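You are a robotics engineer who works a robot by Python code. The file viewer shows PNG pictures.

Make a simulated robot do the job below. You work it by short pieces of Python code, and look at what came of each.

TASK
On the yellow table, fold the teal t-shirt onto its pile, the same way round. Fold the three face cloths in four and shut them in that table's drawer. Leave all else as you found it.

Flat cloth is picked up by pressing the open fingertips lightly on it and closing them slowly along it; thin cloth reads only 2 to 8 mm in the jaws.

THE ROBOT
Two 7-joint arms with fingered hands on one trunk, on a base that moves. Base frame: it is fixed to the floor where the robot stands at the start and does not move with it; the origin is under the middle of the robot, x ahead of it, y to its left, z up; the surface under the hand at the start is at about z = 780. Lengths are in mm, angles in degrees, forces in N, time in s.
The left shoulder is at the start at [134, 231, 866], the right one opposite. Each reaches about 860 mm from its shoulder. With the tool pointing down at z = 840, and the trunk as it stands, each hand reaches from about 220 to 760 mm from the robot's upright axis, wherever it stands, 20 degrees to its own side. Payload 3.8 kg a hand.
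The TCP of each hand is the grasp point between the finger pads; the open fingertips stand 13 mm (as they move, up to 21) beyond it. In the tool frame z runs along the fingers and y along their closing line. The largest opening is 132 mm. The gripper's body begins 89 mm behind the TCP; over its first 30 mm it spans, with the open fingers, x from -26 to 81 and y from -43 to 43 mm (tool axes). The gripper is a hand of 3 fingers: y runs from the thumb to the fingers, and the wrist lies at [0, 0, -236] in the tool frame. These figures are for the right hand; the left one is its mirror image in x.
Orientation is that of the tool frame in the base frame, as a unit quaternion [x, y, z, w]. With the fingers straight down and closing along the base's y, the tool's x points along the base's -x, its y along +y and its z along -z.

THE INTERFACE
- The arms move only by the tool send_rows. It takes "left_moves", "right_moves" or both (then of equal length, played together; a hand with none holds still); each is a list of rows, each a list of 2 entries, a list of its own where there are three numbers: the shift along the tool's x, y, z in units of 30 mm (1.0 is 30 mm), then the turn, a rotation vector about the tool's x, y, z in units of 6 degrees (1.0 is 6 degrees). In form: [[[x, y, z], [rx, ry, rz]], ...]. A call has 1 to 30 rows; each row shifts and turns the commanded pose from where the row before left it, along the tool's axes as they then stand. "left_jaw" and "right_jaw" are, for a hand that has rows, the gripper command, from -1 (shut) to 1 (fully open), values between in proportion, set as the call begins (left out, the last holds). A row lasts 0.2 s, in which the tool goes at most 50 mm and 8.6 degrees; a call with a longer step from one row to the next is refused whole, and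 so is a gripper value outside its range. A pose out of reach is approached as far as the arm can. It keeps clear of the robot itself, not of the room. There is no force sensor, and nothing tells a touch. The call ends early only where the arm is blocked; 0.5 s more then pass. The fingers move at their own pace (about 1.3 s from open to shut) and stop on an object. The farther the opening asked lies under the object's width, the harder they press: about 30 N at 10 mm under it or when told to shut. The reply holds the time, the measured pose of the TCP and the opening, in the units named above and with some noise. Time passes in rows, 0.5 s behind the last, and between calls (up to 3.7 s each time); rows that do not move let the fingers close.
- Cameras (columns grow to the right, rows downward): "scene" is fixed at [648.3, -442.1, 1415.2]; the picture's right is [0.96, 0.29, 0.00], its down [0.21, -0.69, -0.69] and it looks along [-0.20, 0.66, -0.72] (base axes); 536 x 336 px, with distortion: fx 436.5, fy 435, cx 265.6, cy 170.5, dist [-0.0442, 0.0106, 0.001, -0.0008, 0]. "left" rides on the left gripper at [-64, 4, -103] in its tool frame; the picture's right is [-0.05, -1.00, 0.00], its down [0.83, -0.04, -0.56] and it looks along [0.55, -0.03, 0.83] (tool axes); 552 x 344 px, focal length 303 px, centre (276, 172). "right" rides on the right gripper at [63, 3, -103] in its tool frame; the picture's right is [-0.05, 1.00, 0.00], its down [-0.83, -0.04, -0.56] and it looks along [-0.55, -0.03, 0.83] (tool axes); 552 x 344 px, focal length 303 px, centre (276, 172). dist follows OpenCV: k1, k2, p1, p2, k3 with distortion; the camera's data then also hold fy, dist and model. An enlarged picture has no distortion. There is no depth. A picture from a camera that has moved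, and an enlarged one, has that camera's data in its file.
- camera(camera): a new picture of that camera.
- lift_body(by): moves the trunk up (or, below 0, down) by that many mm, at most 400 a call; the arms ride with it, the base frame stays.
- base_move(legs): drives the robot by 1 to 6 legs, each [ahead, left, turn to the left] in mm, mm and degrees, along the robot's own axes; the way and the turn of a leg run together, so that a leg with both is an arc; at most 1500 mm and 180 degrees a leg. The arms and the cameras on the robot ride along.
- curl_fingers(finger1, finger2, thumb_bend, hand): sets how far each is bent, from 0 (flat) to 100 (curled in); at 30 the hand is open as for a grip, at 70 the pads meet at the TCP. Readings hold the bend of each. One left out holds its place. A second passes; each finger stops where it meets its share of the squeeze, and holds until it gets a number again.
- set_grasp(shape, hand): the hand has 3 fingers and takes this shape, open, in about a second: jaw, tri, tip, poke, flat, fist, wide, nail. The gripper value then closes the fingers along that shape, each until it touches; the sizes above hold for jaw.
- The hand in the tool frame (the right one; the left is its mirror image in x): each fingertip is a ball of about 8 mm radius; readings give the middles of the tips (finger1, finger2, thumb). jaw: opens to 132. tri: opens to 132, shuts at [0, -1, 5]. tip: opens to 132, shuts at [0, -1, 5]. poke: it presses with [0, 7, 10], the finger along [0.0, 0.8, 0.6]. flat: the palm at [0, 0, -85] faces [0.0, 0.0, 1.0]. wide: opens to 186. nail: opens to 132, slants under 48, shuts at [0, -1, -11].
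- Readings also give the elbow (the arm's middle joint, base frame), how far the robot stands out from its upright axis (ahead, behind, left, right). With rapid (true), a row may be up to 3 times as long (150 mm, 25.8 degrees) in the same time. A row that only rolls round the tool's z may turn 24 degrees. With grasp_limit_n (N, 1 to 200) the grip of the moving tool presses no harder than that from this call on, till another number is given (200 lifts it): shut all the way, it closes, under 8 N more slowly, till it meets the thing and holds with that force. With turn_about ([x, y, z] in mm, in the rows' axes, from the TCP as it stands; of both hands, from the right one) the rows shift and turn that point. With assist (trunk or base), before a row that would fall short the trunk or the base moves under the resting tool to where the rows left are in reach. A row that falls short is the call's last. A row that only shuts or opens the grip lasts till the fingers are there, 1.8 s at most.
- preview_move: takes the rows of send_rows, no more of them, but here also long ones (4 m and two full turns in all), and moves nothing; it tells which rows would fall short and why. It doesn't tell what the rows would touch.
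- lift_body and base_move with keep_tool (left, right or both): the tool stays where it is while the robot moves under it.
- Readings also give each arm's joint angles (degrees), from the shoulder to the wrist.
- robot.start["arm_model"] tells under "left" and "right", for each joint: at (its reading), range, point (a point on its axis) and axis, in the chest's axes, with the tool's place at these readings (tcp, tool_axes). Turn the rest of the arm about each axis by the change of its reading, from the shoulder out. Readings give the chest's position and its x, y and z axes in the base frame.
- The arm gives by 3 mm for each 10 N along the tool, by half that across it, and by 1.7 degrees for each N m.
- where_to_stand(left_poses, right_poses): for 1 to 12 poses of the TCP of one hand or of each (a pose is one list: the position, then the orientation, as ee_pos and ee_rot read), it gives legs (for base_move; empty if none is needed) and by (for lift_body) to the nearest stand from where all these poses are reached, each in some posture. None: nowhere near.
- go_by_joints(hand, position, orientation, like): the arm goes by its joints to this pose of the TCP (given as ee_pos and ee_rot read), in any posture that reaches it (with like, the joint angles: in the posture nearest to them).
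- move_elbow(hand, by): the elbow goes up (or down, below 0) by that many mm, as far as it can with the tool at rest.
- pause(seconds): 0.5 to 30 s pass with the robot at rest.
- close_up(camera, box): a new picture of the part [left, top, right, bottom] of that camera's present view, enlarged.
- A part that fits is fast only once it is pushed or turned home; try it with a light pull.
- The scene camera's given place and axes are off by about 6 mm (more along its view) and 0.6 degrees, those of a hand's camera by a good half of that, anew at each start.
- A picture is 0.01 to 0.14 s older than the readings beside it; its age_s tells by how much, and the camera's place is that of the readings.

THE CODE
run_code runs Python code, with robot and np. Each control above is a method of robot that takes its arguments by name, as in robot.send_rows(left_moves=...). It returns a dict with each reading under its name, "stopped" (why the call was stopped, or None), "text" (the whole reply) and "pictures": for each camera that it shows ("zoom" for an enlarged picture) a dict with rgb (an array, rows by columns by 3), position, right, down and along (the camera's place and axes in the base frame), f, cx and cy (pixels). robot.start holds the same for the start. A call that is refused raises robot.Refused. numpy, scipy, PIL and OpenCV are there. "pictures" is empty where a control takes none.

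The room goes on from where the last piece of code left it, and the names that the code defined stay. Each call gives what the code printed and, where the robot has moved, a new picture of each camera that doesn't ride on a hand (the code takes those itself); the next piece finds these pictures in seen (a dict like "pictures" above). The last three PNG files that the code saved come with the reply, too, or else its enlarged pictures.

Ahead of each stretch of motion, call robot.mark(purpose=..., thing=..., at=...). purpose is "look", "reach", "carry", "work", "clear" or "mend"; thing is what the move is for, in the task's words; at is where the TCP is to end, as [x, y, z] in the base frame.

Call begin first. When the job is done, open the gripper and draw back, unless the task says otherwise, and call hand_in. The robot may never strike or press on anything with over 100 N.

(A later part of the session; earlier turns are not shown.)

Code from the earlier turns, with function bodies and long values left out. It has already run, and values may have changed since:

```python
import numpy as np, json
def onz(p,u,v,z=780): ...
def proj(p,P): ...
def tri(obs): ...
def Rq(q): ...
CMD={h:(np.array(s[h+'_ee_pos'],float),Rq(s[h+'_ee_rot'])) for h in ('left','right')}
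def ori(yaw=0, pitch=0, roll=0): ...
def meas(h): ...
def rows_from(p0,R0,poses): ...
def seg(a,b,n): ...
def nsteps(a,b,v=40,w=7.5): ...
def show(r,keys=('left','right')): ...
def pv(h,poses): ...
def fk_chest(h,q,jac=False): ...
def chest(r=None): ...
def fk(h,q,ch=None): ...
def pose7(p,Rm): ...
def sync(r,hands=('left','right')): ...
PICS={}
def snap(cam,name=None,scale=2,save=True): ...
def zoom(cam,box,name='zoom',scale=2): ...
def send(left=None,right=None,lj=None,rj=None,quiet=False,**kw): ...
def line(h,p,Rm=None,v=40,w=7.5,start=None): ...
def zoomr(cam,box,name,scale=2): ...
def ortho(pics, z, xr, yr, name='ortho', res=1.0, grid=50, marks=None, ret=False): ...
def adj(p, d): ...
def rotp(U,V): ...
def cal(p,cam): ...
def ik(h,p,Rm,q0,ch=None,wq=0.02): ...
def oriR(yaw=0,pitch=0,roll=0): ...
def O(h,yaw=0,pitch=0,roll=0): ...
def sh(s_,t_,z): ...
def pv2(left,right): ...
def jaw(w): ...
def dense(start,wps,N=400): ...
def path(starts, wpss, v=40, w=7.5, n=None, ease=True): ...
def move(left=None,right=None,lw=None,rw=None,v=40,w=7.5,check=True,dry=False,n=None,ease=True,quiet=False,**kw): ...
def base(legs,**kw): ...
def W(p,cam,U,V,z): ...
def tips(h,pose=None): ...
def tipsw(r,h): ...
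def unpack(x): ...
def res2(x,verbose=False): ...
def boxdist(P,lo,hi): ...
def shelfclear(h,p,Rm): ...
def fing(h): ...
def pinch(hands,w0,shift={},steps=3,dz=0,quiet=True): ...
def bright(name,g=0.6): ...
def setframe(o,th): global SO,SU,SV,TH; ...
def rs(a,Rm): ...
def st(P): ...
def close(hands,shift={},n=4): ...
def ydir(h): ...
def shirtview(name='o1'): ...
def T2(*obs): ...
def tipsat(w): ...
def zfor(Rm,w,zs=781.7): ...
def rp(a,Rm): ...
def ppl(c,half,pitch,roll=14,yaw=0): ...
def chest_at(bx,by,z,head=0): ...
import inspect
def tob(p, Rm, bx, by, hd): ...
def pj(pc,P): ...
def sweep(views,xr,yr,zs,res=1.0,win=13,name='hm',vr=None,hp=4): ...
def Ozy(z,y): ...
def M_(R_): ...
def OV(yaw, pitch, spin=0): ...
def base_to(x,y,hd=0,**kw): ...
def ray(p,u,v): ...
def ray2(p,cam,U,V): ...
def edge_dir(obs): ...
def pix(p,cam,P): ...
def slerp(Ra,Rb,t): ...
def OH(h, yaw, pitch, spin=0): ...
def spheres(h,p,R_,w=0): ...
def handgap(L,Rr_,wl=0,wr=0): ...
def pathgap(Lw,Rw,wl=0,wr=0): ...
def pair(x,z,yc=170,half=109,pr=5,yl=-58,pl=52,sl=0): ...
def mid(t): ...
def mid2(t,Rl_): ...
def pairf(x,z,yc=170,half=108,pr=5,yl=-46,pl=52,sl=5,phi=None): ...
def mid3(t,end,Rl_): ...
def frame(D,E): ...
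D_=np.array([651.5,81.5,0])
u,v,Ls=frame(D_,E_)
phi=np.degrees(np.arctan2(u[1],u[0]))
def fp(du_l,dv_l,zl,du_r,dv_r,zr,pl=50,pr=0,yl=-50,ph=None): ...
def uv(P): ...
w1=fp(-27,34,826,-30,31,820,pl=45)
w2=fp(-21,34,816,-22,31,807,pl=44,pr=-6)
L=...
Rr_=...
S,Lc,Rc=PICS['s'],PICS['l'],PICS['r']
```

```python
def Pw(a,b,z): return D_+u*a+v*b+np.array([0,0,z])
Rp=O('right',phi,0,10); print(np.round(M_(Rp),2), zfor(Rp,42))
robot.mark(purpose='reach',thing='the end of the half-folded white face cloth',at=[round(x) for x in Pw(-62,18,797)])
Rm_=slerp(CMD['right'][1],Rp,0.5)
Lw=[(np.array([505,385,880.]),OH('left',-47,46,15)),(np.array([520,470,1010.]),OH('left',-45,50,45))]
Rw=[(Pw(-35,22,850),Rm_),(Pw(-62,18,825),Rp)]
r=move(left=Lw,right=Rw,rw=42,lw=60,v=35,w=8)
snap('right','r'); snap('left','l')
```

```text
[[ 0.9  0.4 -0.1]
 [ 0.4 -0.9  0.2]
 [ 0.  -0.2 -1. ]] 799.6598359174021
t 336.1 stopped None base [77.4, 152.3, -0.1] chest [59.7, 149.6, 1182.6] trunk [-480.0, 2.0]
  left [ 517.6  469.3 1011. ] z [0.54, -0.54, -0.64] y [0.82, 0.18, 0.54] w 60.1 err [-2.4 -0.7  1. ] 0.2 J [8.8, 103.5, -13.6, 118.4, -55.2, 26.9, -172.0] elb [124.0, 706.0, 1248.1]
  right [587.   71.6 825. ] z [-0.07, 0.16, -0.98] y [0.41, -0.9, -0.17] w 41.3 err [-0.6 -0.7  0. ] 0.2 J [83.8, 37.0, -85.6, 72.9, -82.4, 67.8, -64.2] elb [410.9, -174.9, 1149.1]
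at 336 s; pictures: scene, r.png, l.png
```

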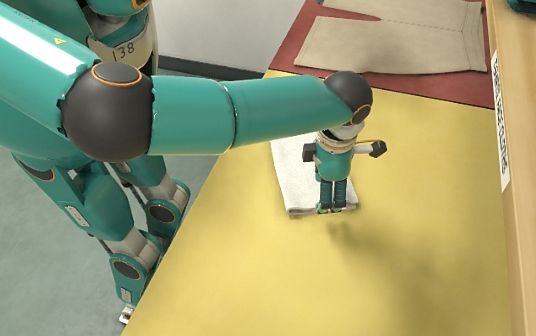

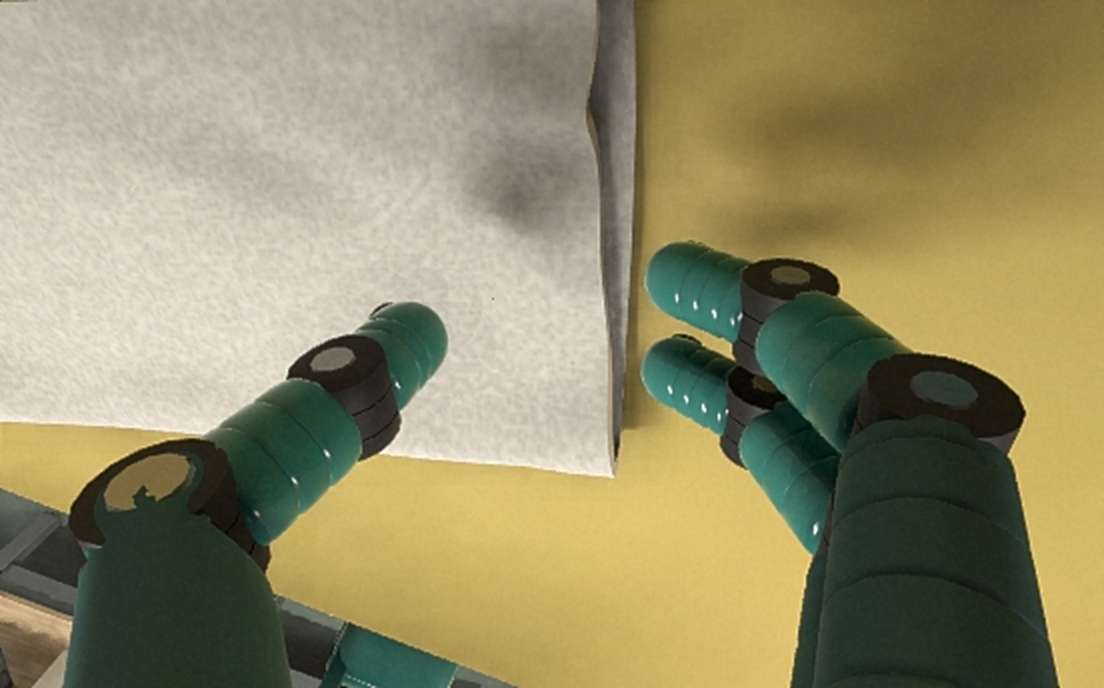

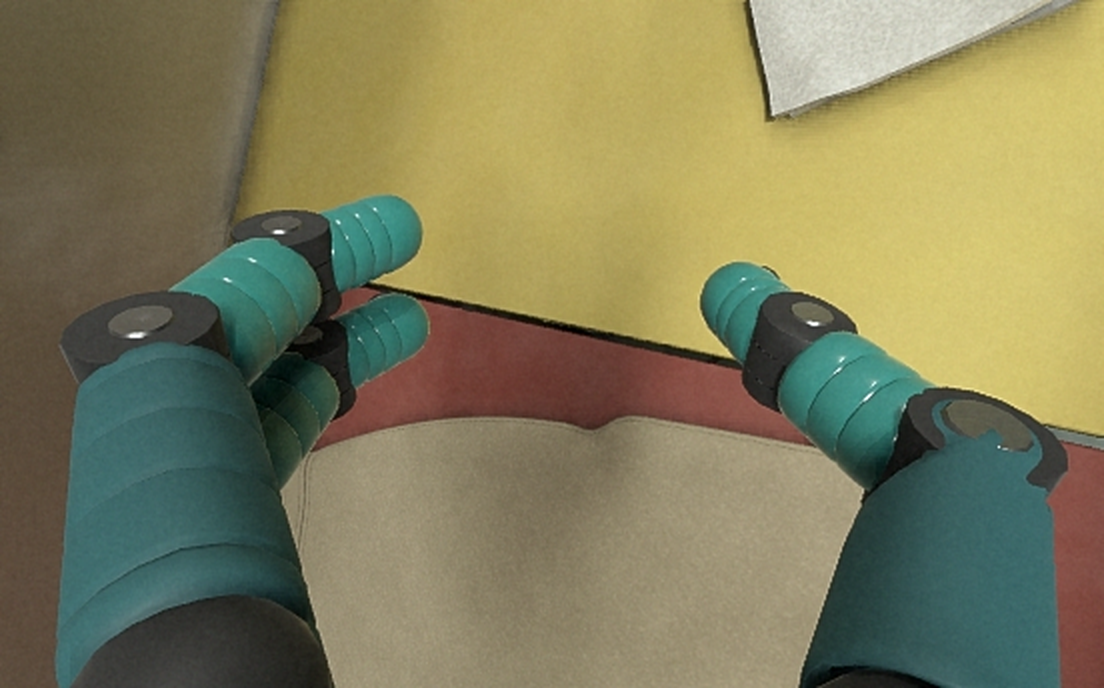

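```python
Rc=PICS['r']
e=uv(W(Rc,'right',632,260,785)); print(e,uv(W(Rc,'right',603,290,793)))
vv=e[1]+17
r=move(right=[(Pw(-62,vv,803),Rp)],v=14)
r=send(right=[(Pw(-62,vv,800.5),Rp),(Pw(-62,vv,799.0),Rp)])
print([np.round(uv(t),1) for t in tips('right')])
r=close(['right'],{'right':(0,0,-1.5)},4)
print(fing('right'))
snap('right','r'); zoom('scene',[270,160,370,230],'z')
```

```text
[-64.3   1.4 785. ] [-69.2   8.3 793. ]
t 337.0 stopped None base [77.4, 152.4, -0.1] chest [60.1, 149.7, 1182.4] trunk [-480.0, 2.0]
  right [586.9  72.1 802.3] z [-0.07, 0.16, -0.99] y [0.41, -0.9, -0.17] w 41.3 err [-0.5 -0.6 -0.7] 0.2 J [82.0, 35.4, -86.2, 70.8, -83.4, 66.2, -65.4] elb [409.8, -169.9, 1134.9]
t 337.6 stopped None base [77.4, 152.4, -0.1] chest [60.1, 149.8, 1182.4] trunk [-480.0, 2.0]
  right [586.7  72.5 798.7] z [-0.07, 0.16, -0.99] y [0.41, -0.9, -0.17] w 41.3 err [-0.7 -0.2 -0.3] 0.2 J [81.7, 35.2, -86.3, 70.4, -83.5, 65.9, -65.5] elb [410.0, -169.0, 1132.9]
[array([-50.8,  -8.8, 788.4]), array([-75.5,  -8.6, 789.3]), array([-62.5,  48.8, 799.5])]
t 339.3 stopped None base [77.4, 152.4, -0.1] chest [59.9, 149.8, 1182.4] trunk [-480.0, 2.0]
  right [586.5  72.7 798. ] z [-0.07, 0.16, -0.98] y [0.41, -0.9, -0.17] w 1.6 err [-0.9  0.   0.5] 0.2 J [81.7, 35.1, -86.3, 70.3, -83.6, 65.8, -65.6] elb [410.0, -169.0, 1132.9]
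right ([[12.5, 9.1, 6.0], [-11.6, 13.9, 7.6], [-0.4, -12.6, 4.5]], [69.0, 66.0, 69.0])
([[12.5, 9.1, 6.0], [-11.6, 13.9, 7.6], [-0.4, -12.6, 4.5]], [69.0, 66.0, 69.0])
at 340 s; pictures: scene, r.png, z.png
```

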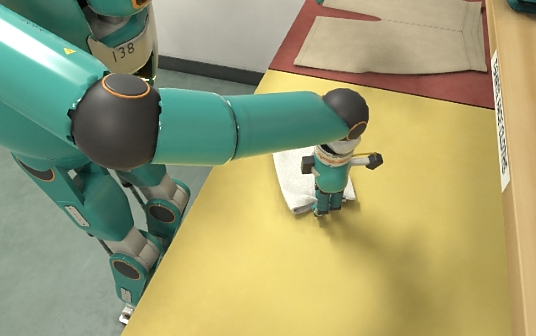

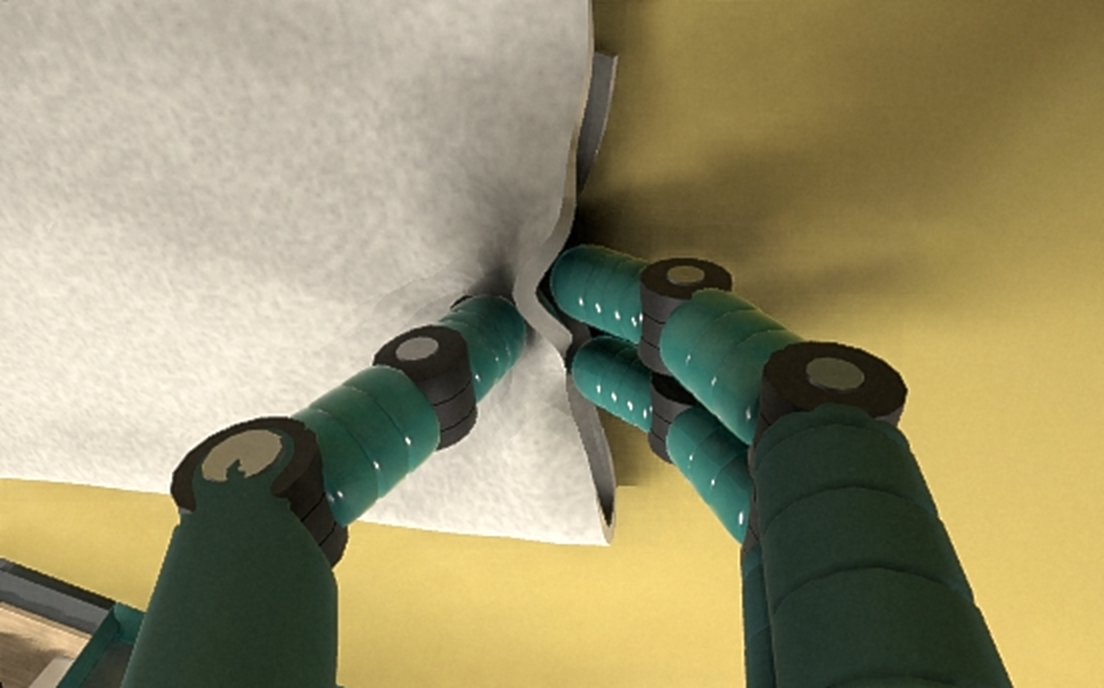

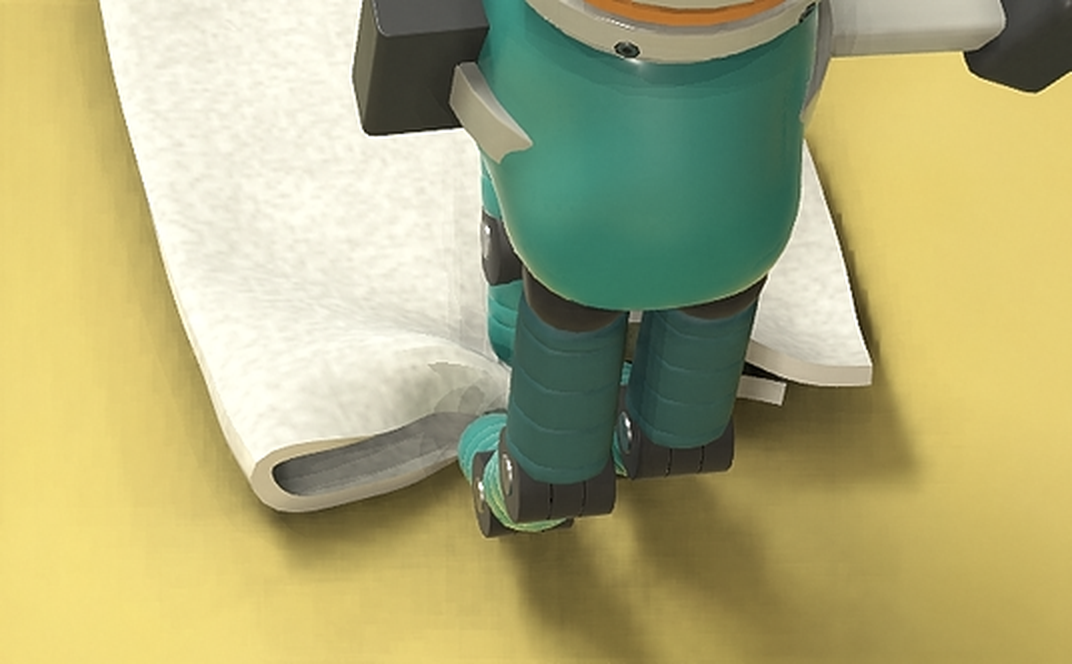

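```python
robot.mark(purpose='work',thing='the white face cloth: second fold',at=[round(x) for x in Pw(-62,250,820)])
r=move(right=[(Pw(-62,vv+3,815),Rp),(Pw(-62,vv+14,850),O('right',phi,0,8))],v=16)
snap('right','r'); zoom('scene',[255,130,385,230],'z')
```

```text
t 341.5 stopped None base [77.4, 152.4, -0.1] chest [60.0, 149.8, 1182.4] trunk [-480.0, 2.0]
  right [581.   85.1 849.9] z [-0.06, 0.13, -0.99] y [0.41, -0.9, -0.14] w 0.8 err [-0.7 -0.4 -0.1] 0.2 J [86.9, 37.0, -85.5, 76.4, -83.3, 70.0, -59.7] elb [413.9, -169.0, 1165.1]
at 342 s; pictures: scene, r.png, z.png
```

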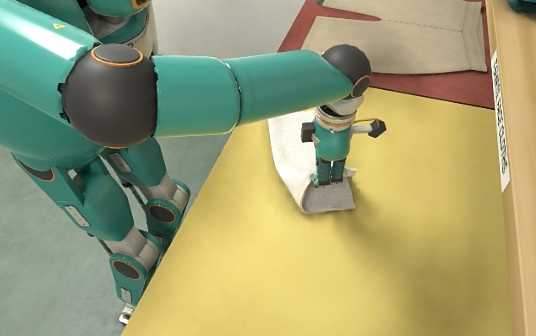

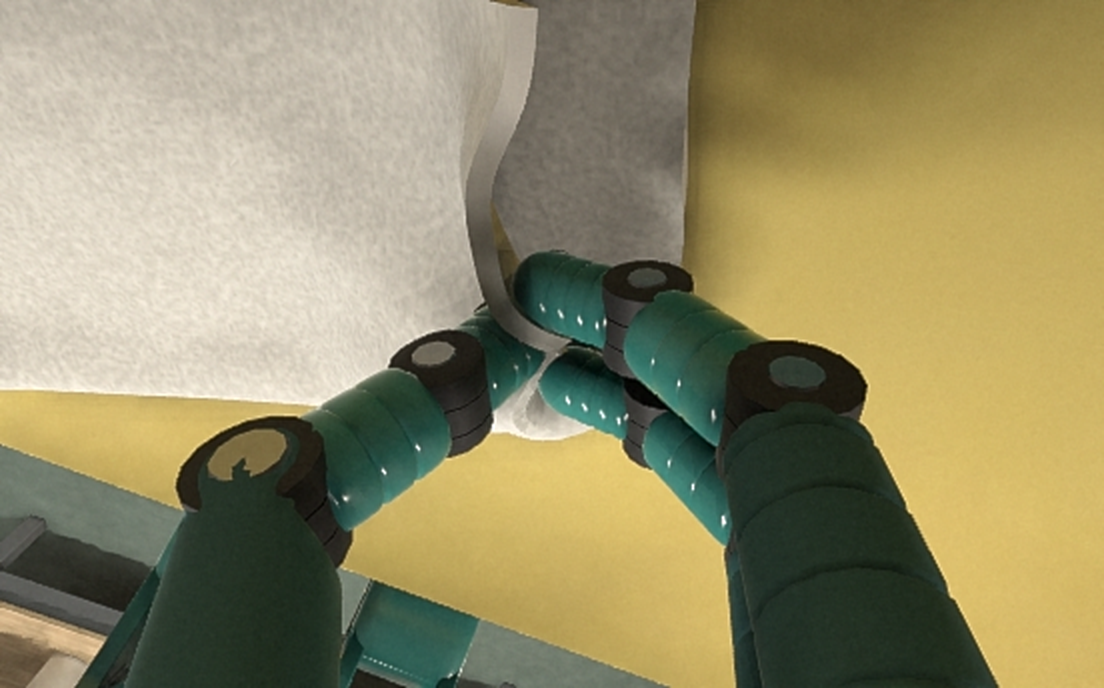

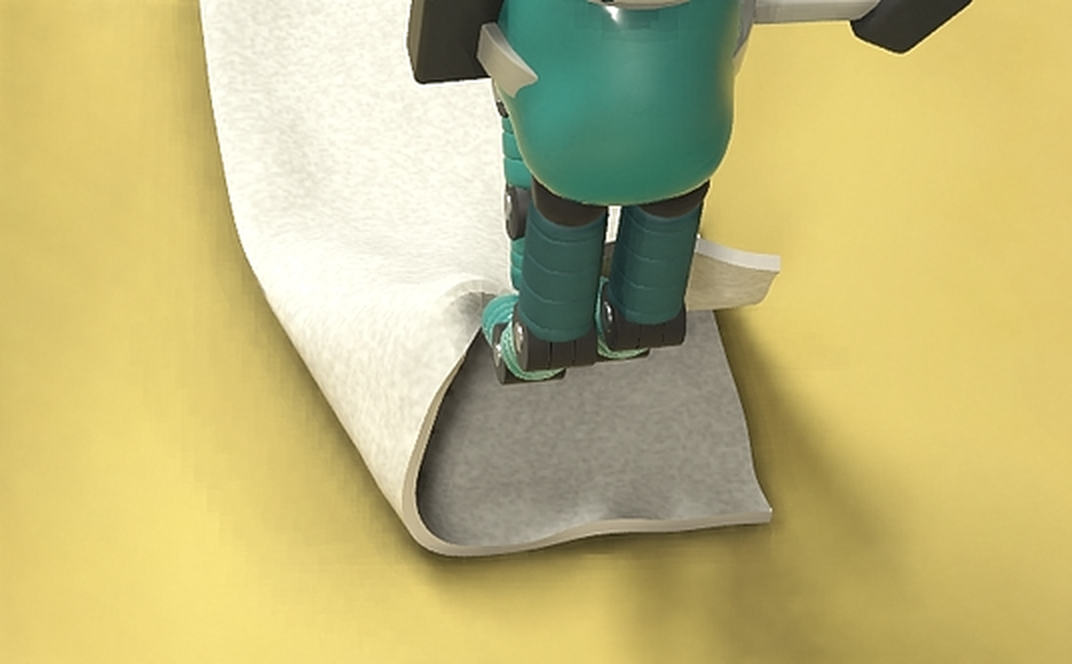

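```python
robot.mark(purpose='mend',thing='the white face cloth: lay the top layer back',at=[round(x) for x in Pw(-62,vv,802)])
r=move(right=[(Pw(-63,vv+3,818),Rp),(Pw(-63,vv-2,803),Rp)],v=16)
r=send(right=[(Pw(-63,vv-3,803),Rp),(Pw(-63,vv-6,804),Rp),(Pw(-63,vv-10,806),Rp),(Pw(-63,vv-12,812),Rp),(Pw(-63,vv-8,828),Rp)],rj=jaw(50))
Rv=O('right',phi,0,0)
r=move(right=[(Pw(-66,60,862),O('right',phi,0,5)),(Pw(-68,137,860),Rv)],rw=100,v=30)
snap('right','r'); snap('scene','s')
```

```text
t 343.0 stopped None base [77.4, 152.4, -0.1] chest [60.0, 149.8, 1182.4] trunk [-480.0, 2.0]
  right [586.5  70.3 802.9] z [-0.07, 0.16, -0.98] y [0.4, -0.9, -0.17] w 0.8 err [-0.8 -0.2 -0.1] 0.2 J [81.8, 35.9, -85.8, 71.2, -83.7, 66.3, -65.0] elb [409.1, -172.0, 1135.1]
t 344.3 stopped None base [77.4, 152.4, -0.1] chest [59.9, 149.9, 1182.4] trunk [-480.0, 2.0]
  right [588.4  65.  828. ] z [-0.07, 0.16, -0.98] y [0.4, -0.9, -0.17] w 50.7 err [-1.4  0.   0. ] 0.2 J [83.5, 38.1, -84.8, 73.5, -82.7, 68.3, -64.5] elb [409.0, -180.9, 1149.1]
t 345.9 stopped None base [77.4, 152.4, -0.1] chest [60.0, 149.8, 1182.4] trunk [-480.0, 2.0]
  right [531.5 178.5 859.8] z [-0.0, 0.0, -1.0] y [0.41, -0.91, -0.0] w 97.1 err [-1.6  0.2 -0.2] 0.2 J [93.4, 24.1, -88.4, 79.8, -89.2, 74.0, -40.1] elb [426.0, -90.0, 1178.1]
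at 346 s; pictures: scene, r.png, s.png
```

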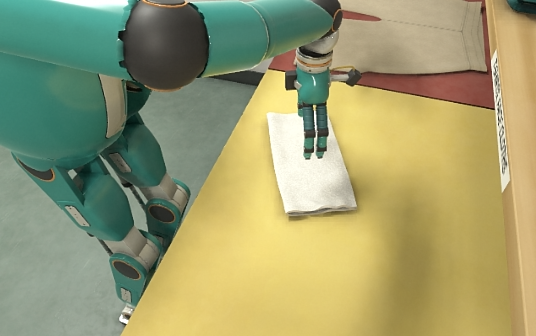

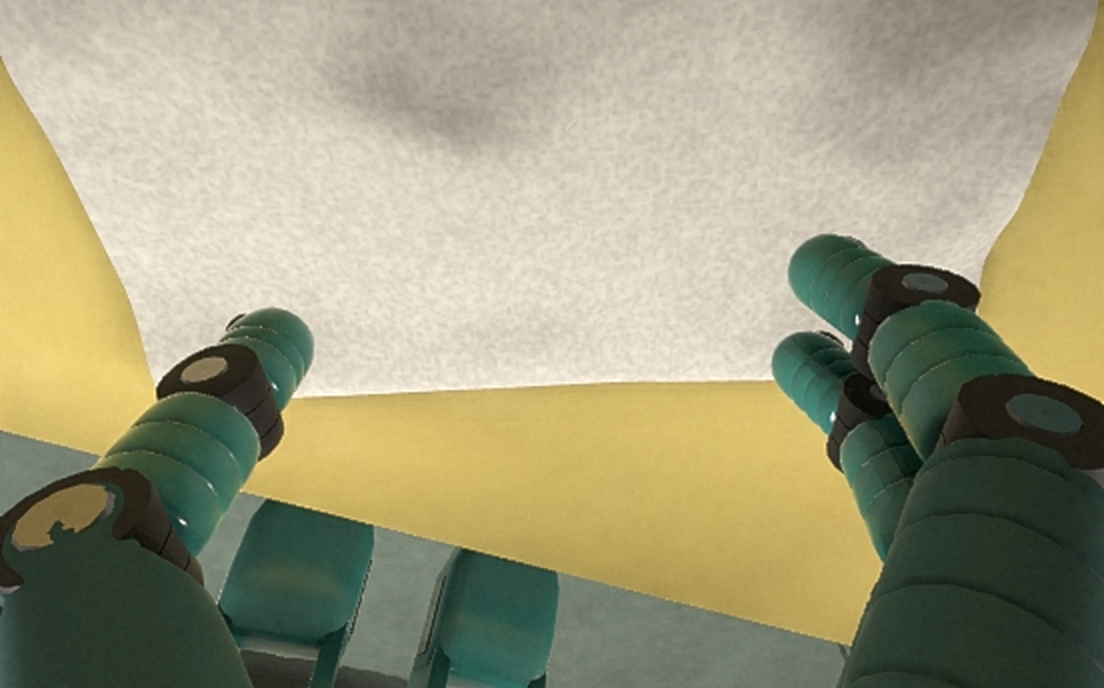

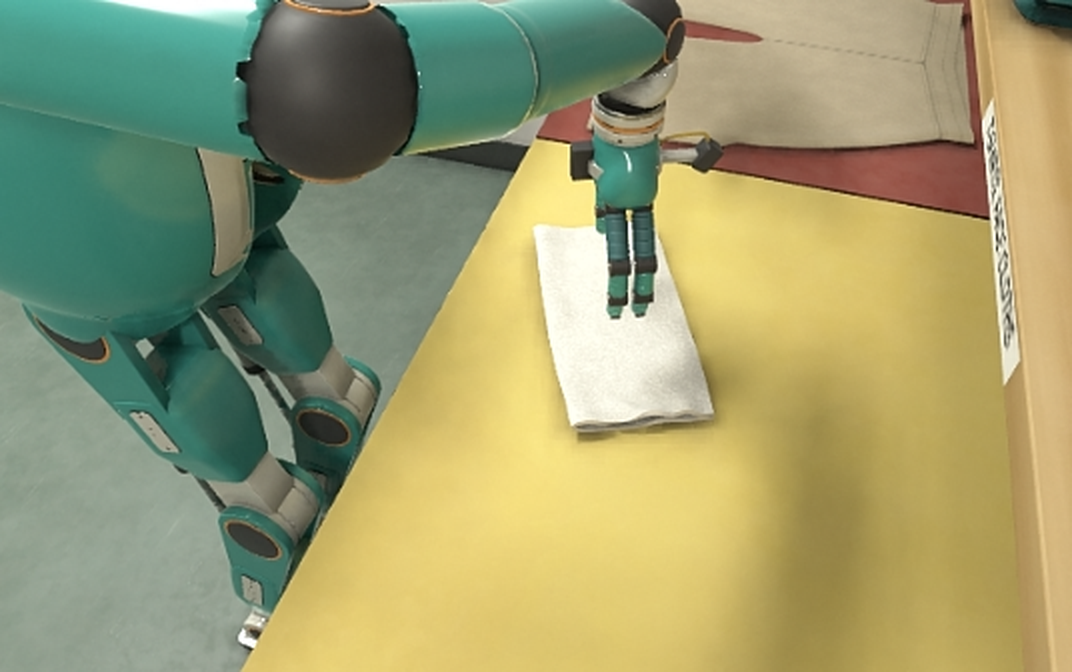

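```python
Rc=PICS['r']
a=[uv(W(Rc,'right',U,V,794)) for U,V in ((60,165),(130,300),(1040,165),(985,270),(500,387))]; print(a)
vc=(a[0][1]+a[1][1]+a[2][1]+a[3][1])/4; print(vc)
robot.mark(purpose='reach',thing='the middle of the half-folded white face cloth',at=[round(x) for x in Pw(-68,vc,799)])
r=move(right=[(Pw(-67,vc,803),Rv)],rw=84,v=20)
r=send(right=[(Pw(-67,vc,800.5),Rv),(Pw(-67,vc,799),Rv)])
print([np.round(uv(t),1) for t in tips('right')])
```

```text
[array([-46.9, 275.6, 794. ]), array([-91.2, 274.4, 794. ]), array([-60. ,  -6.1, 794. ]), array([-93.5,  -1.9, 794. ]), array([-132.7,  157.2,  794. ])]
135.5
t 347.2 stopped None base [77.4, 152.4, -0.1] chest [60.0, 149.7, 1182.5] trunk [-480.0, 2.0]
  right [533.5 176.8 802.6] z [-0.0, 0.0, -1.0] y [0.41, -0.91, -0.0] w 82.7 err [-1.1 -0.5 -0.4] 0.3 J [88.5, 20.8, -91.1, 74.6, -92.6, 69.7, -42.1] elb [421.9, -81.0, 1143.0]
t 348.1 stopped None base [77.4, 152.4, -0.1] chest [59.9, 149.8, 1182.5] trunk [-480.0, 2.0]
  right [533.3 177.5 799.6] z [-0.0, 0.0, -1.0] y [0.42, -0.91, -0.0] w 83.1 err [-1.3  0.2  0.6] 0.3 J [88.2, 20.5, -91.3, 74.3, -92.8, 69.5, -42.1] elb [421.9, -80.1, 1141.2]
[array([-56.2,  85.7, 794.7]), array([-79.7,  86.6, 793.8]), array([-68.7, 187.7, 795.6])]
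at 348 s; pictures: scene
```

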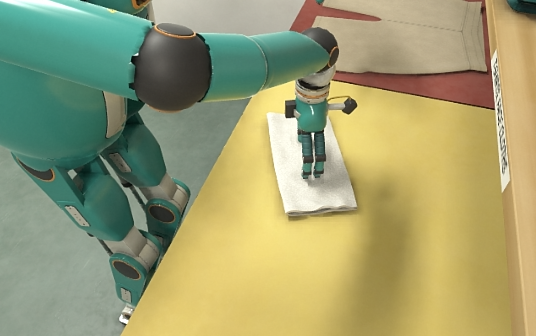

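```python
Rv2=O('right',phi,0,-0.7)
r=send(right=[(Pw(-67,vc,798.4),Rv2)])
r=close(['right'],{},4)
snap('right','r'); zoom('scene',[245,100,385,230],'z')
```

```text
t 348.8 stopped None base [77.4, 152.4, -0.1] chest [59.9, 149.8, 1182.4] trunk [-480.0, 2.0]
  right [533.2 177.7 799.1] z [0.0, -0.01, -1.0] y [0.42, -0.91, 0.01] w 83.5 err [-1.4  0.4  0.7] 0.2 J [88.6, 19.9, -91.6, 74.0, -93.1, 69.9, -41.6] elb [422.0, -76.0, 1141.7]
t 350.1 stopped None base [77.4, 152.4, -0.1] chest [59.9, 149.7, 1182.4] trunk [-480.0, 2.0]
  right [533.2 177.3 799.1] z [0.0, -0.01, -1.0] y [0.42, -0.91, 0.01] w 61.2 err [-1.4 -0.   0.7] 0.3 J [88.5, 20.0, -91.6, 74.0, -93.1, 70.0, -41.6] elb [422.0, -77.0, 1142.0]
right ([[12.2, 38.4, 4.6], [-11.8, 37.3, 5.0], [0.3, -40.5, 4.0]], [52.0, 52.0, 51.0])
at 351 s; pictures: scene, r.png, z.png
```

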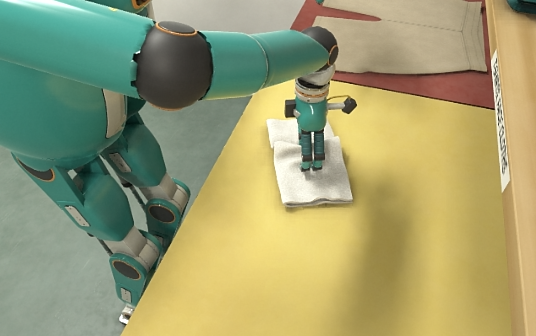

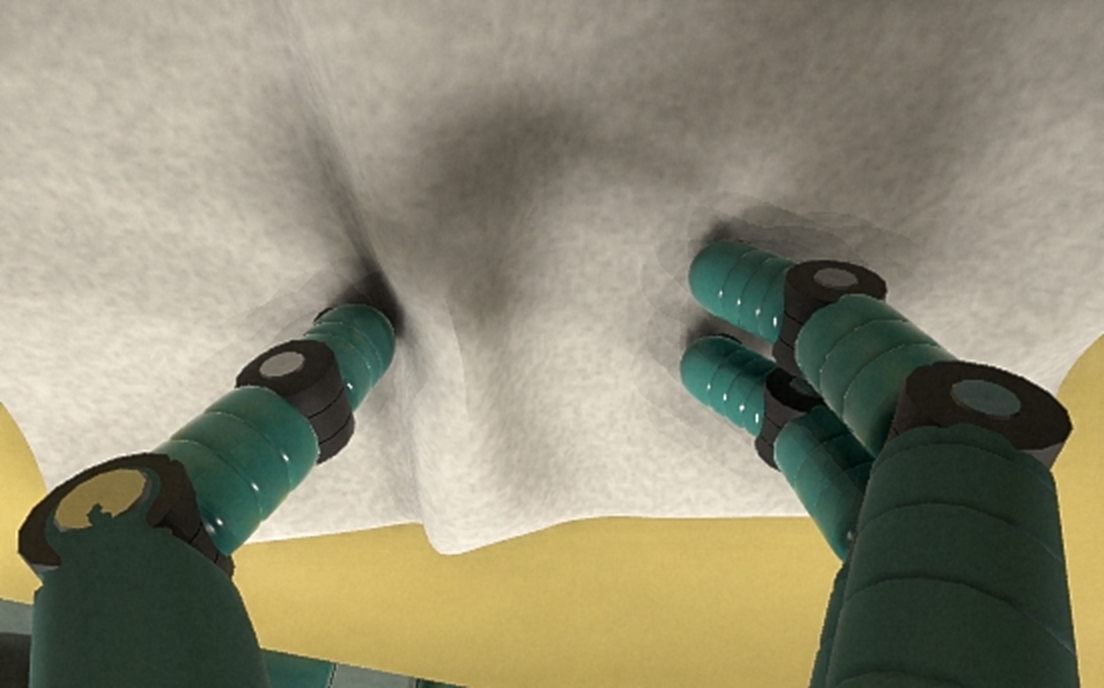

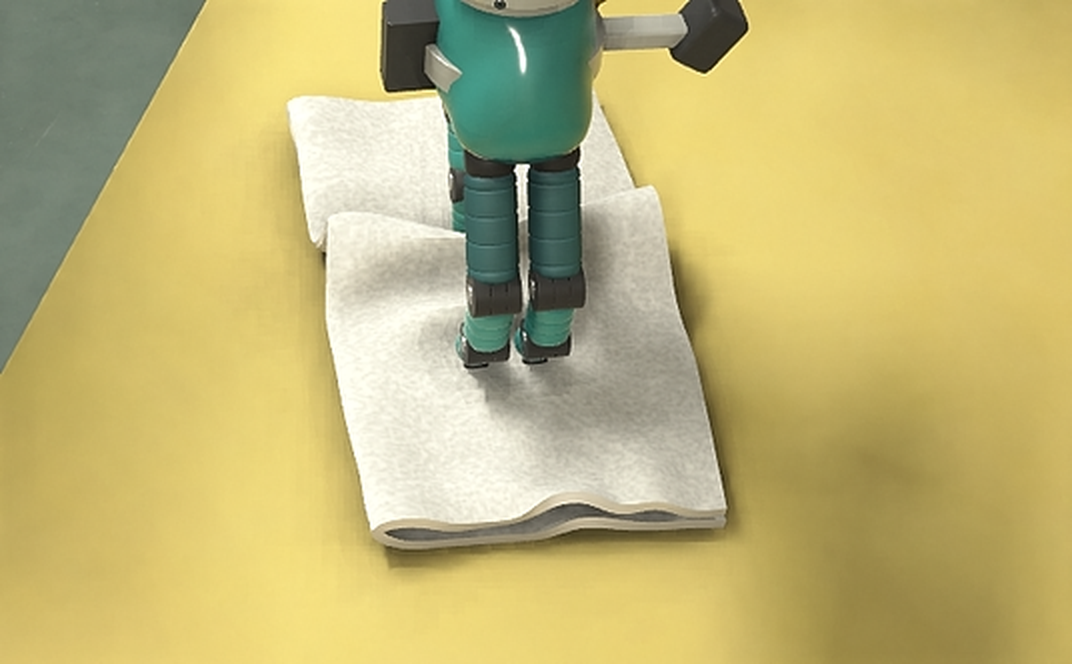

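```python
r=send(right=[(Pw(-67,vc,798.6),Rv2)],rj=-1); print(fing('right'))
snap('right','r'); zoom('scene',[245,100,385,230],'z')
```

```text
t 353.2 stopped None base [77.4, 152.4, -0.1] chest [59.8, 149.8, 1182.4] trunk [-480.0, 2.0]
  right [533.6 177.2 799.4] z [0.01, -0.01, -1.0] y [0.41, -0.91, 0.01] w 8.6 err [-1.  -0.1  0.8] 0.2 J [88.6, 20.0, -91.6, 74.0, -93.1, 69.9, -41.6] elb [422.0, -77.0, 1142.0]
([[12.5, 10.7, 5.0], [-11.4, 10.4, 4.1], [-0.3, -14.3, 3.8]], [69.0, 69.0, 67.0])
at 354 s; pictures: scene, r.png, z.png
```

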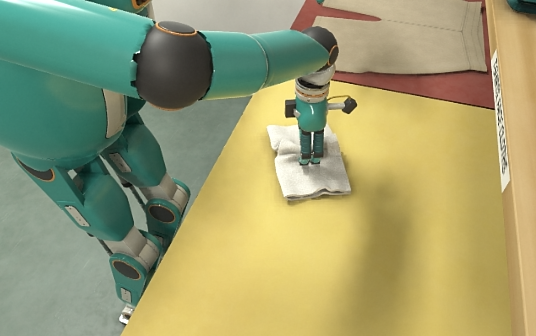

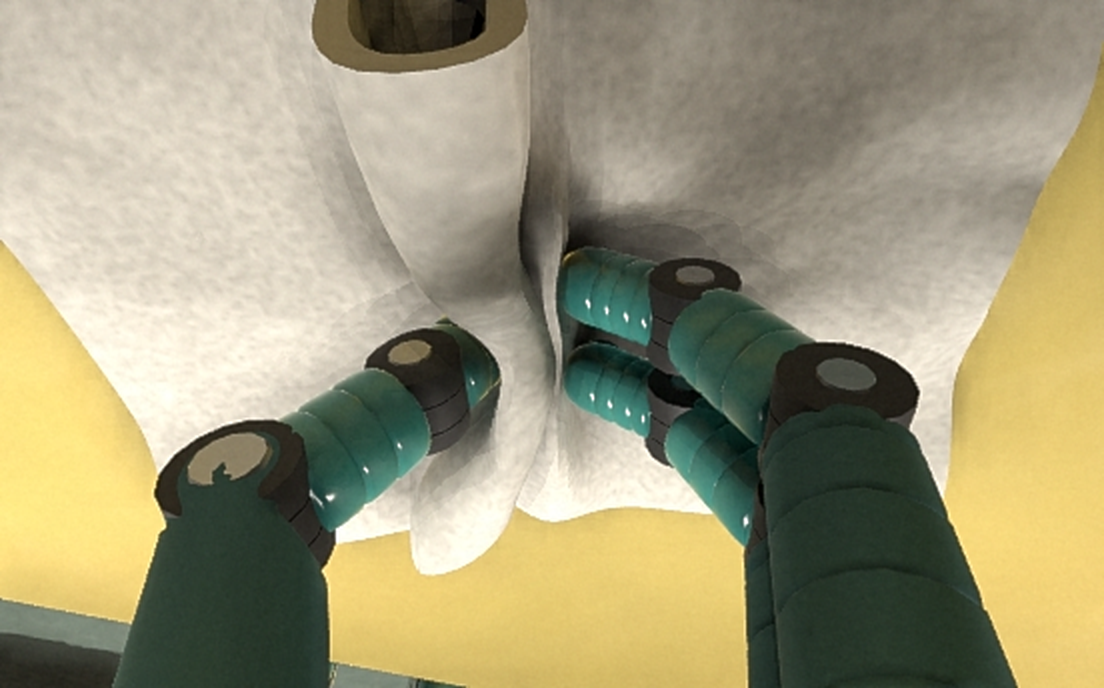

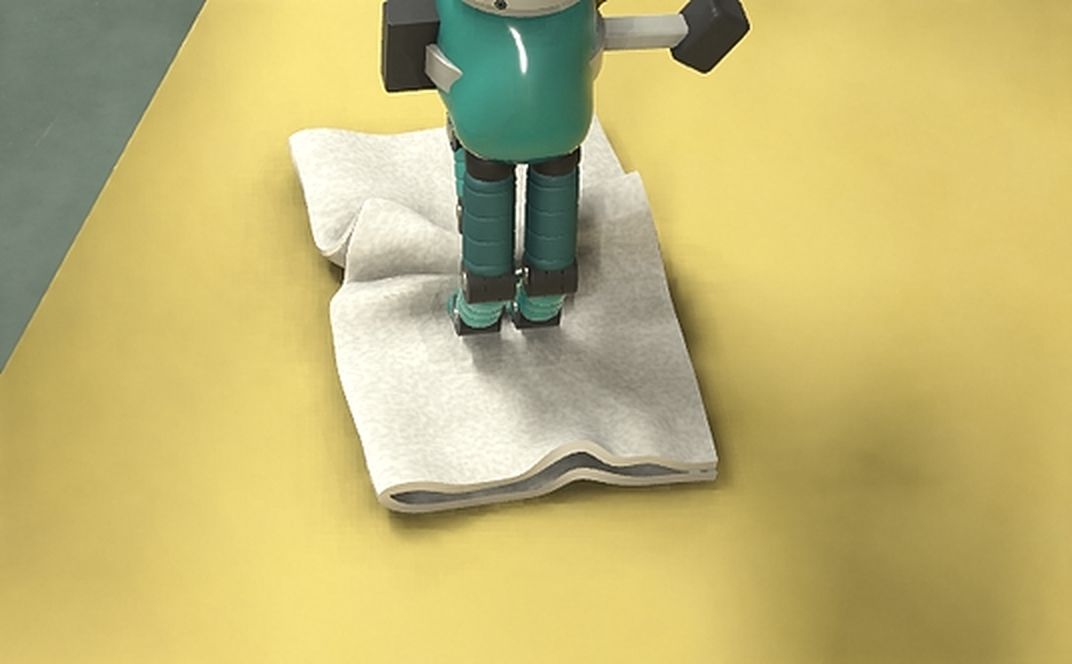

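```python
Z=PICS['z']
print([uv(W(Z,'scene',U,V,z)) for U,V,z in ((292,135,797),(595,115,795),(385,490,797),(716,462,793))])
robot.mark(purpose='work',thing='the white face cloth: second fold',at=[round(x) for x in Pw(-67,vc,925)])
r=move(right=[(Pw(-67,vc,830),Rv2),(Pw(-67,vc,922),Rv2)],v=18); print(fing('right'))
snap('right','r'); snap('left','l'); zoom('scene',[230,70,400,220],'z')
```

```text
[array([-133.9,  235.4,  797. ]), array([ -2.1, 233.7, 795. ]), array([-125.6,   35.1,  797. ]), array([ -0.7,  35.9, 793. ])]
t 355.5 stopped None base [77.4, 152.4, -0.1] chest [60.3, 149.7, 1182.2] trunk [-480.0, 2.0]
  right [533.5 176.8 921.8] z [0.01, -0.01, -1.0] y [0.41, -0.91, 0.02] w 8.6 err [-1.1 -0.5 -0.2] 0.3 J [99.4, 26.8, -86.2, 82.1, -84.5, 78.7, -39.8] elb [425.9, -92.9, 1217.1]
([[12.1, 9.2, 5.3], [-11.4, 10.4, 4.1], [0.2, -12.8, 3.9]], [69.0, 69.0, 67.0])
at 357 s; pictures: scene, r.png, l.png, z.png
```

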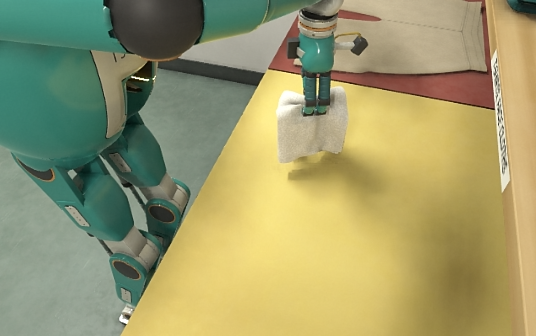

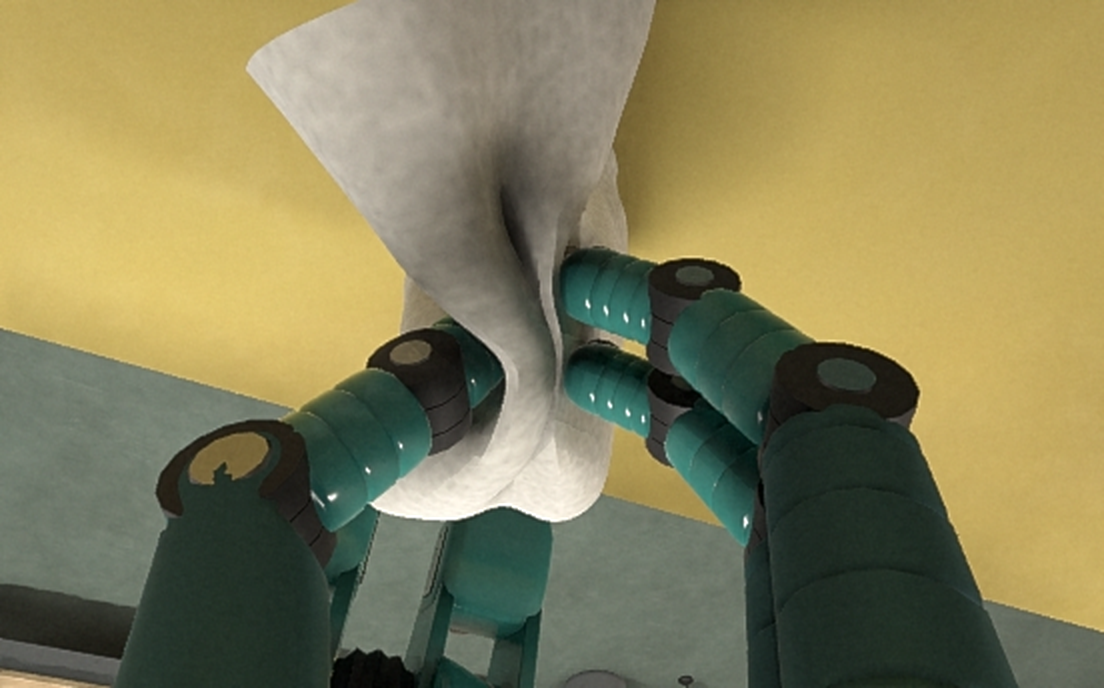

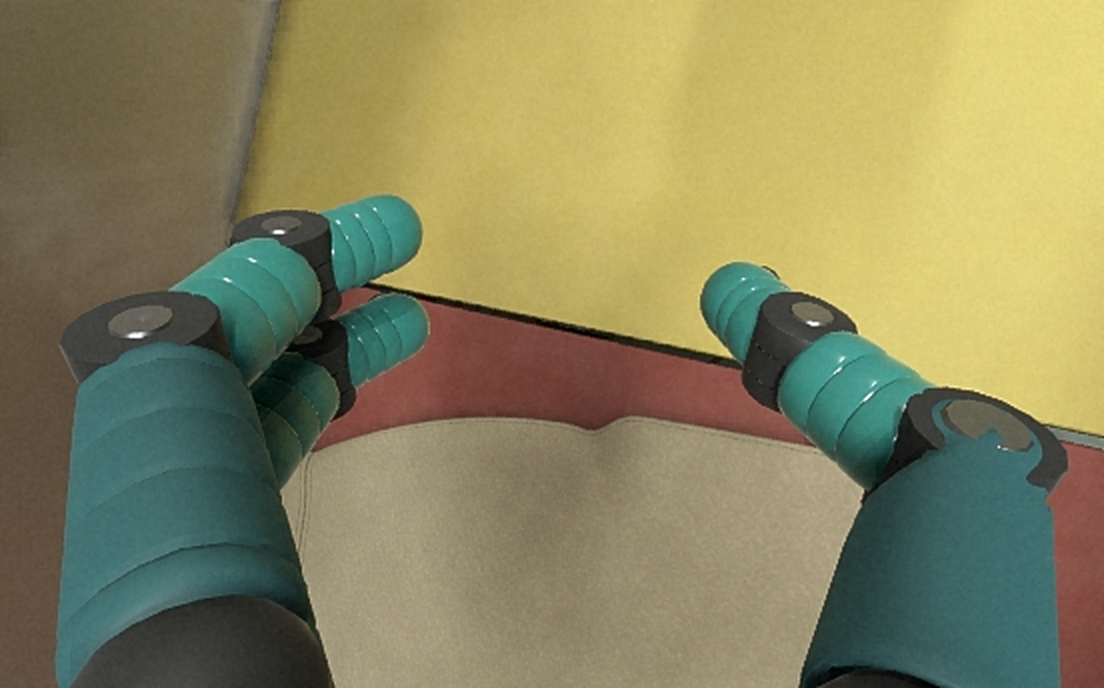

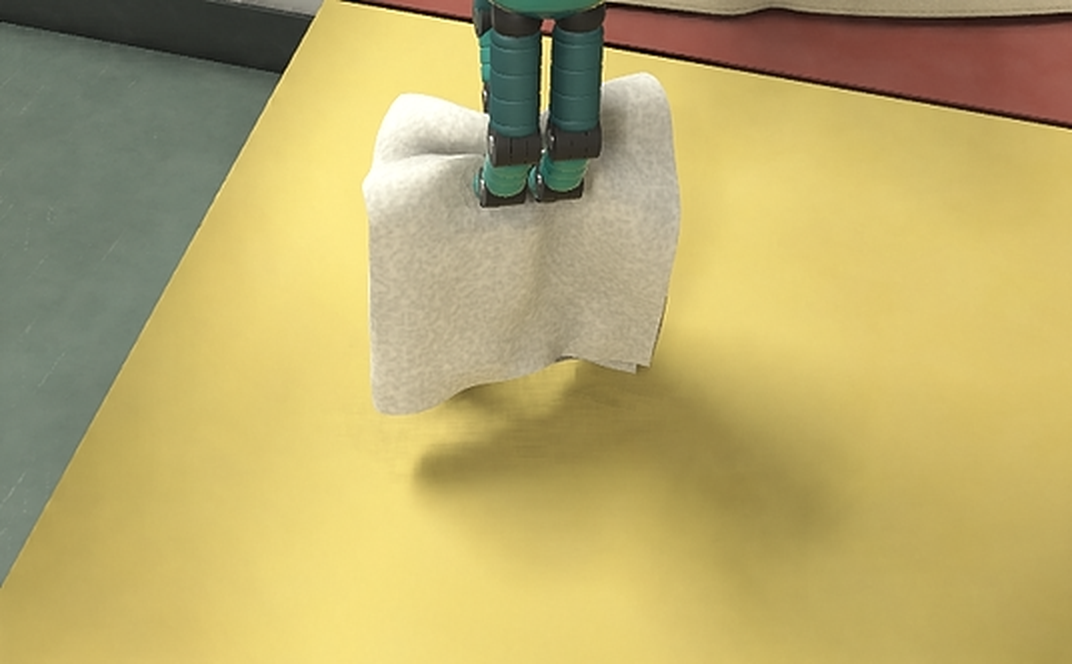

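```python
def Rr_(roll): return O('right',phi,0,roll)
Rw=[(Pw(-62,230,922),Rr_(8)),(Pw(-58,280,903),Rr_(16)),(Pw(-58,255,881),Rr_(25)),(Pw(-58,218,856),Rr_(36)),(Pw(-58,182,833),Rr_(47)),(Pw(-58,158,816),Rr_(54))]
print(pathgap([CMD['left']]*6,Rw,60,0))
r=move(right=Rw,v=20,w=6)
snap('right','r'); snap('left','l'); snap('scene','s')
```

```text
[(206, 278), (181, 251), (155, 224), (144, 213), (133, 203), (123, 194), (134, 203), (146, 213), (158, 223), (174, 236), (189, 250), (205, 264), (220, 277), (236, 290), (252, 304), (262, 313), (273, 322), (284, 332)]
t 362.7 stopped None base [77.4, 152.4, -0.1] chest [60.3, 149.9, 1182.2] trunk [-480.0, 2.0]
  right [531.8 201.5 815.7] z [-0.33, 0.74, -0.59] y [0.24, -0.53, -0.81] w 8.6 err [-1.7 -0.  -0.3] 0.2 J [64.1, 25.0, -61.9, 56.9, -60.4, 68.4, -90.4] elb [379.0, -145.1, 1033.0]
at 363 s; pictures: scene, r.png, l.png, s.png
```

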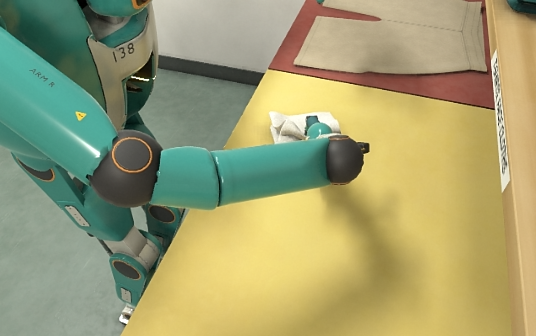

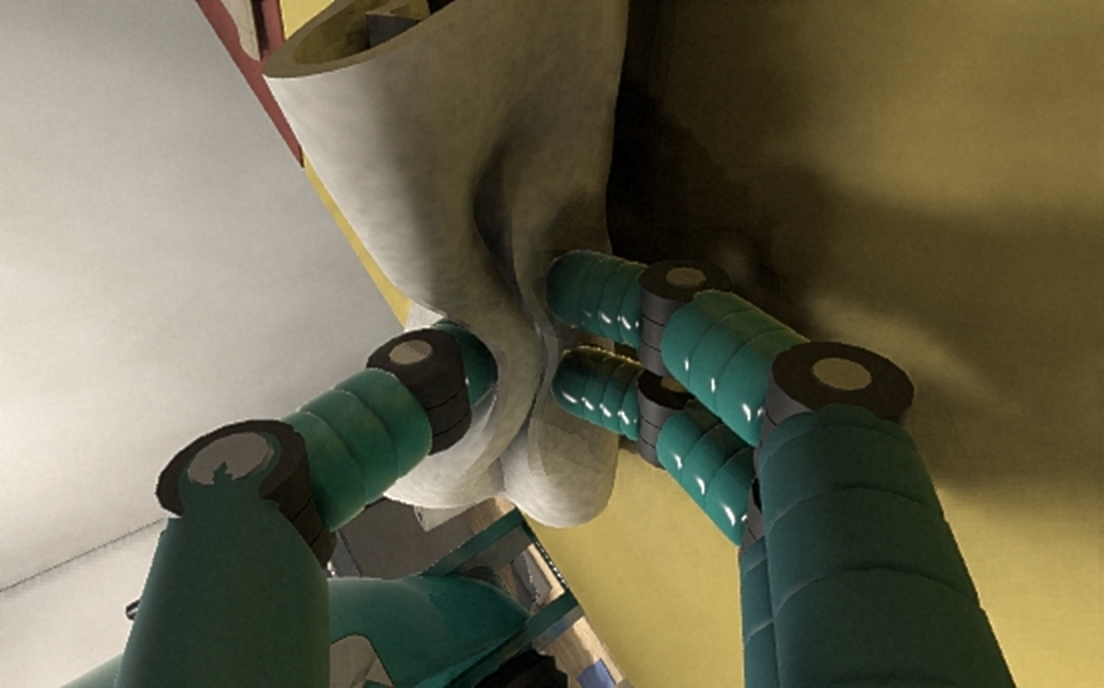

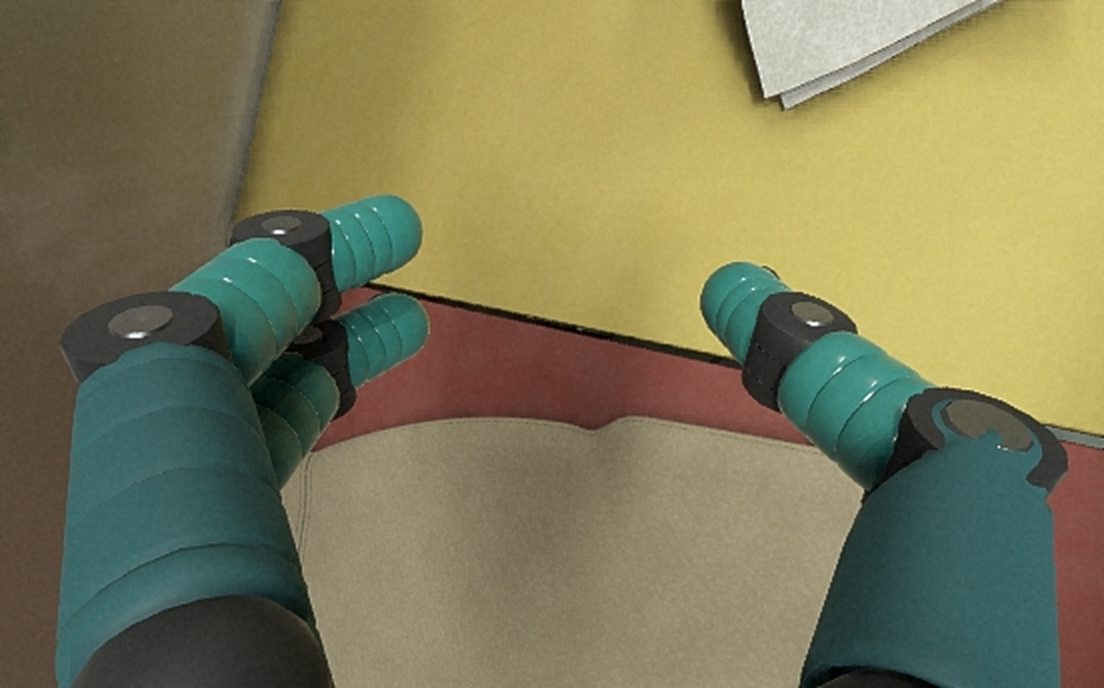

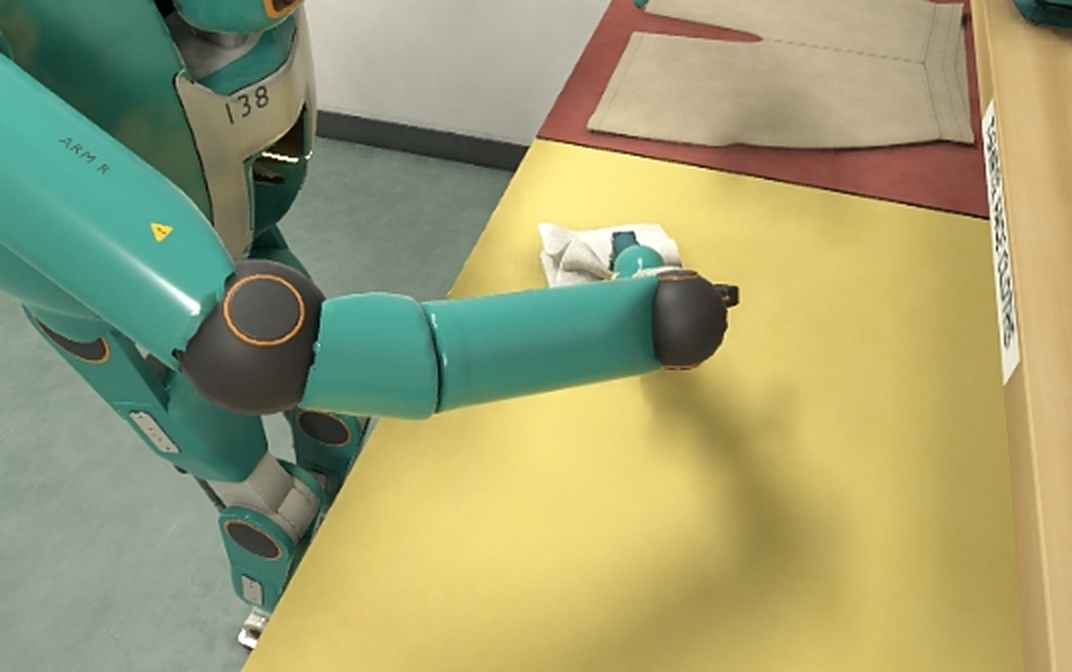

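```python
robot.mark(purpose='clear',thing='the white face cloth',at=[round(x) for x in Pw(-58,60,900)])
R5=Rr_(54)
r=send(right=[(Pw(-58,157,817),R5),(Pw(-58,153,819),R5),(Pw(-58,144,820),R5),(Pw(-58,132,820),R5),(Pw(-58,117,820),R5),(Pw(-58,100,822),R5),(Pw(-58,85,828),Rr_(51))],rj=jaw(32))
r=move(right=[(Pw(-60,60,870),O('right',phi,8,38)),(np.array([600,60,960.]),O('right',20,25,20))],rw=70,v=32)
snap('right','r'); snap('scene','s'); zoom('scene',[250,90,370,170],'z')
```

```text
t 364.6 stopped None base [77.4, 152.4, -0.1] chest [60.3, 149.8, 1182.2] trunk [-480.0, 2.0]
  right [562.4 134.2 827.1] z [-0.32, 0.71, -0.63] y [0.26, -0.57, -0.78] w 31.6 err [-1.2 -0.8 -0.9] 0.1 J [65.9, 30.0, -60.8, 52.8, -59.7, 75.2, -94.4] elb [382.9, -167.9, 1052.0]
t 366.5 stopped None base [77.4, 152.4, -0.1] chest [60.2, 149.7, 1182.3] trunk [-480.0, 2.0]
  right [598.8  59.4 959.6] z [0.25, 0.46, -0.85] y [0.46, -0.83, -0.31] w 69.4 err [-1.2 -0.6 -0.4] 0.3 J [78.0, 59.0, -67.4, 101.2, -91.5, 55.7, -56.7] elb [357.1, -286.8, 1176.0]
at 366 s; pictures: scene, r.png, s.png, z.png
```

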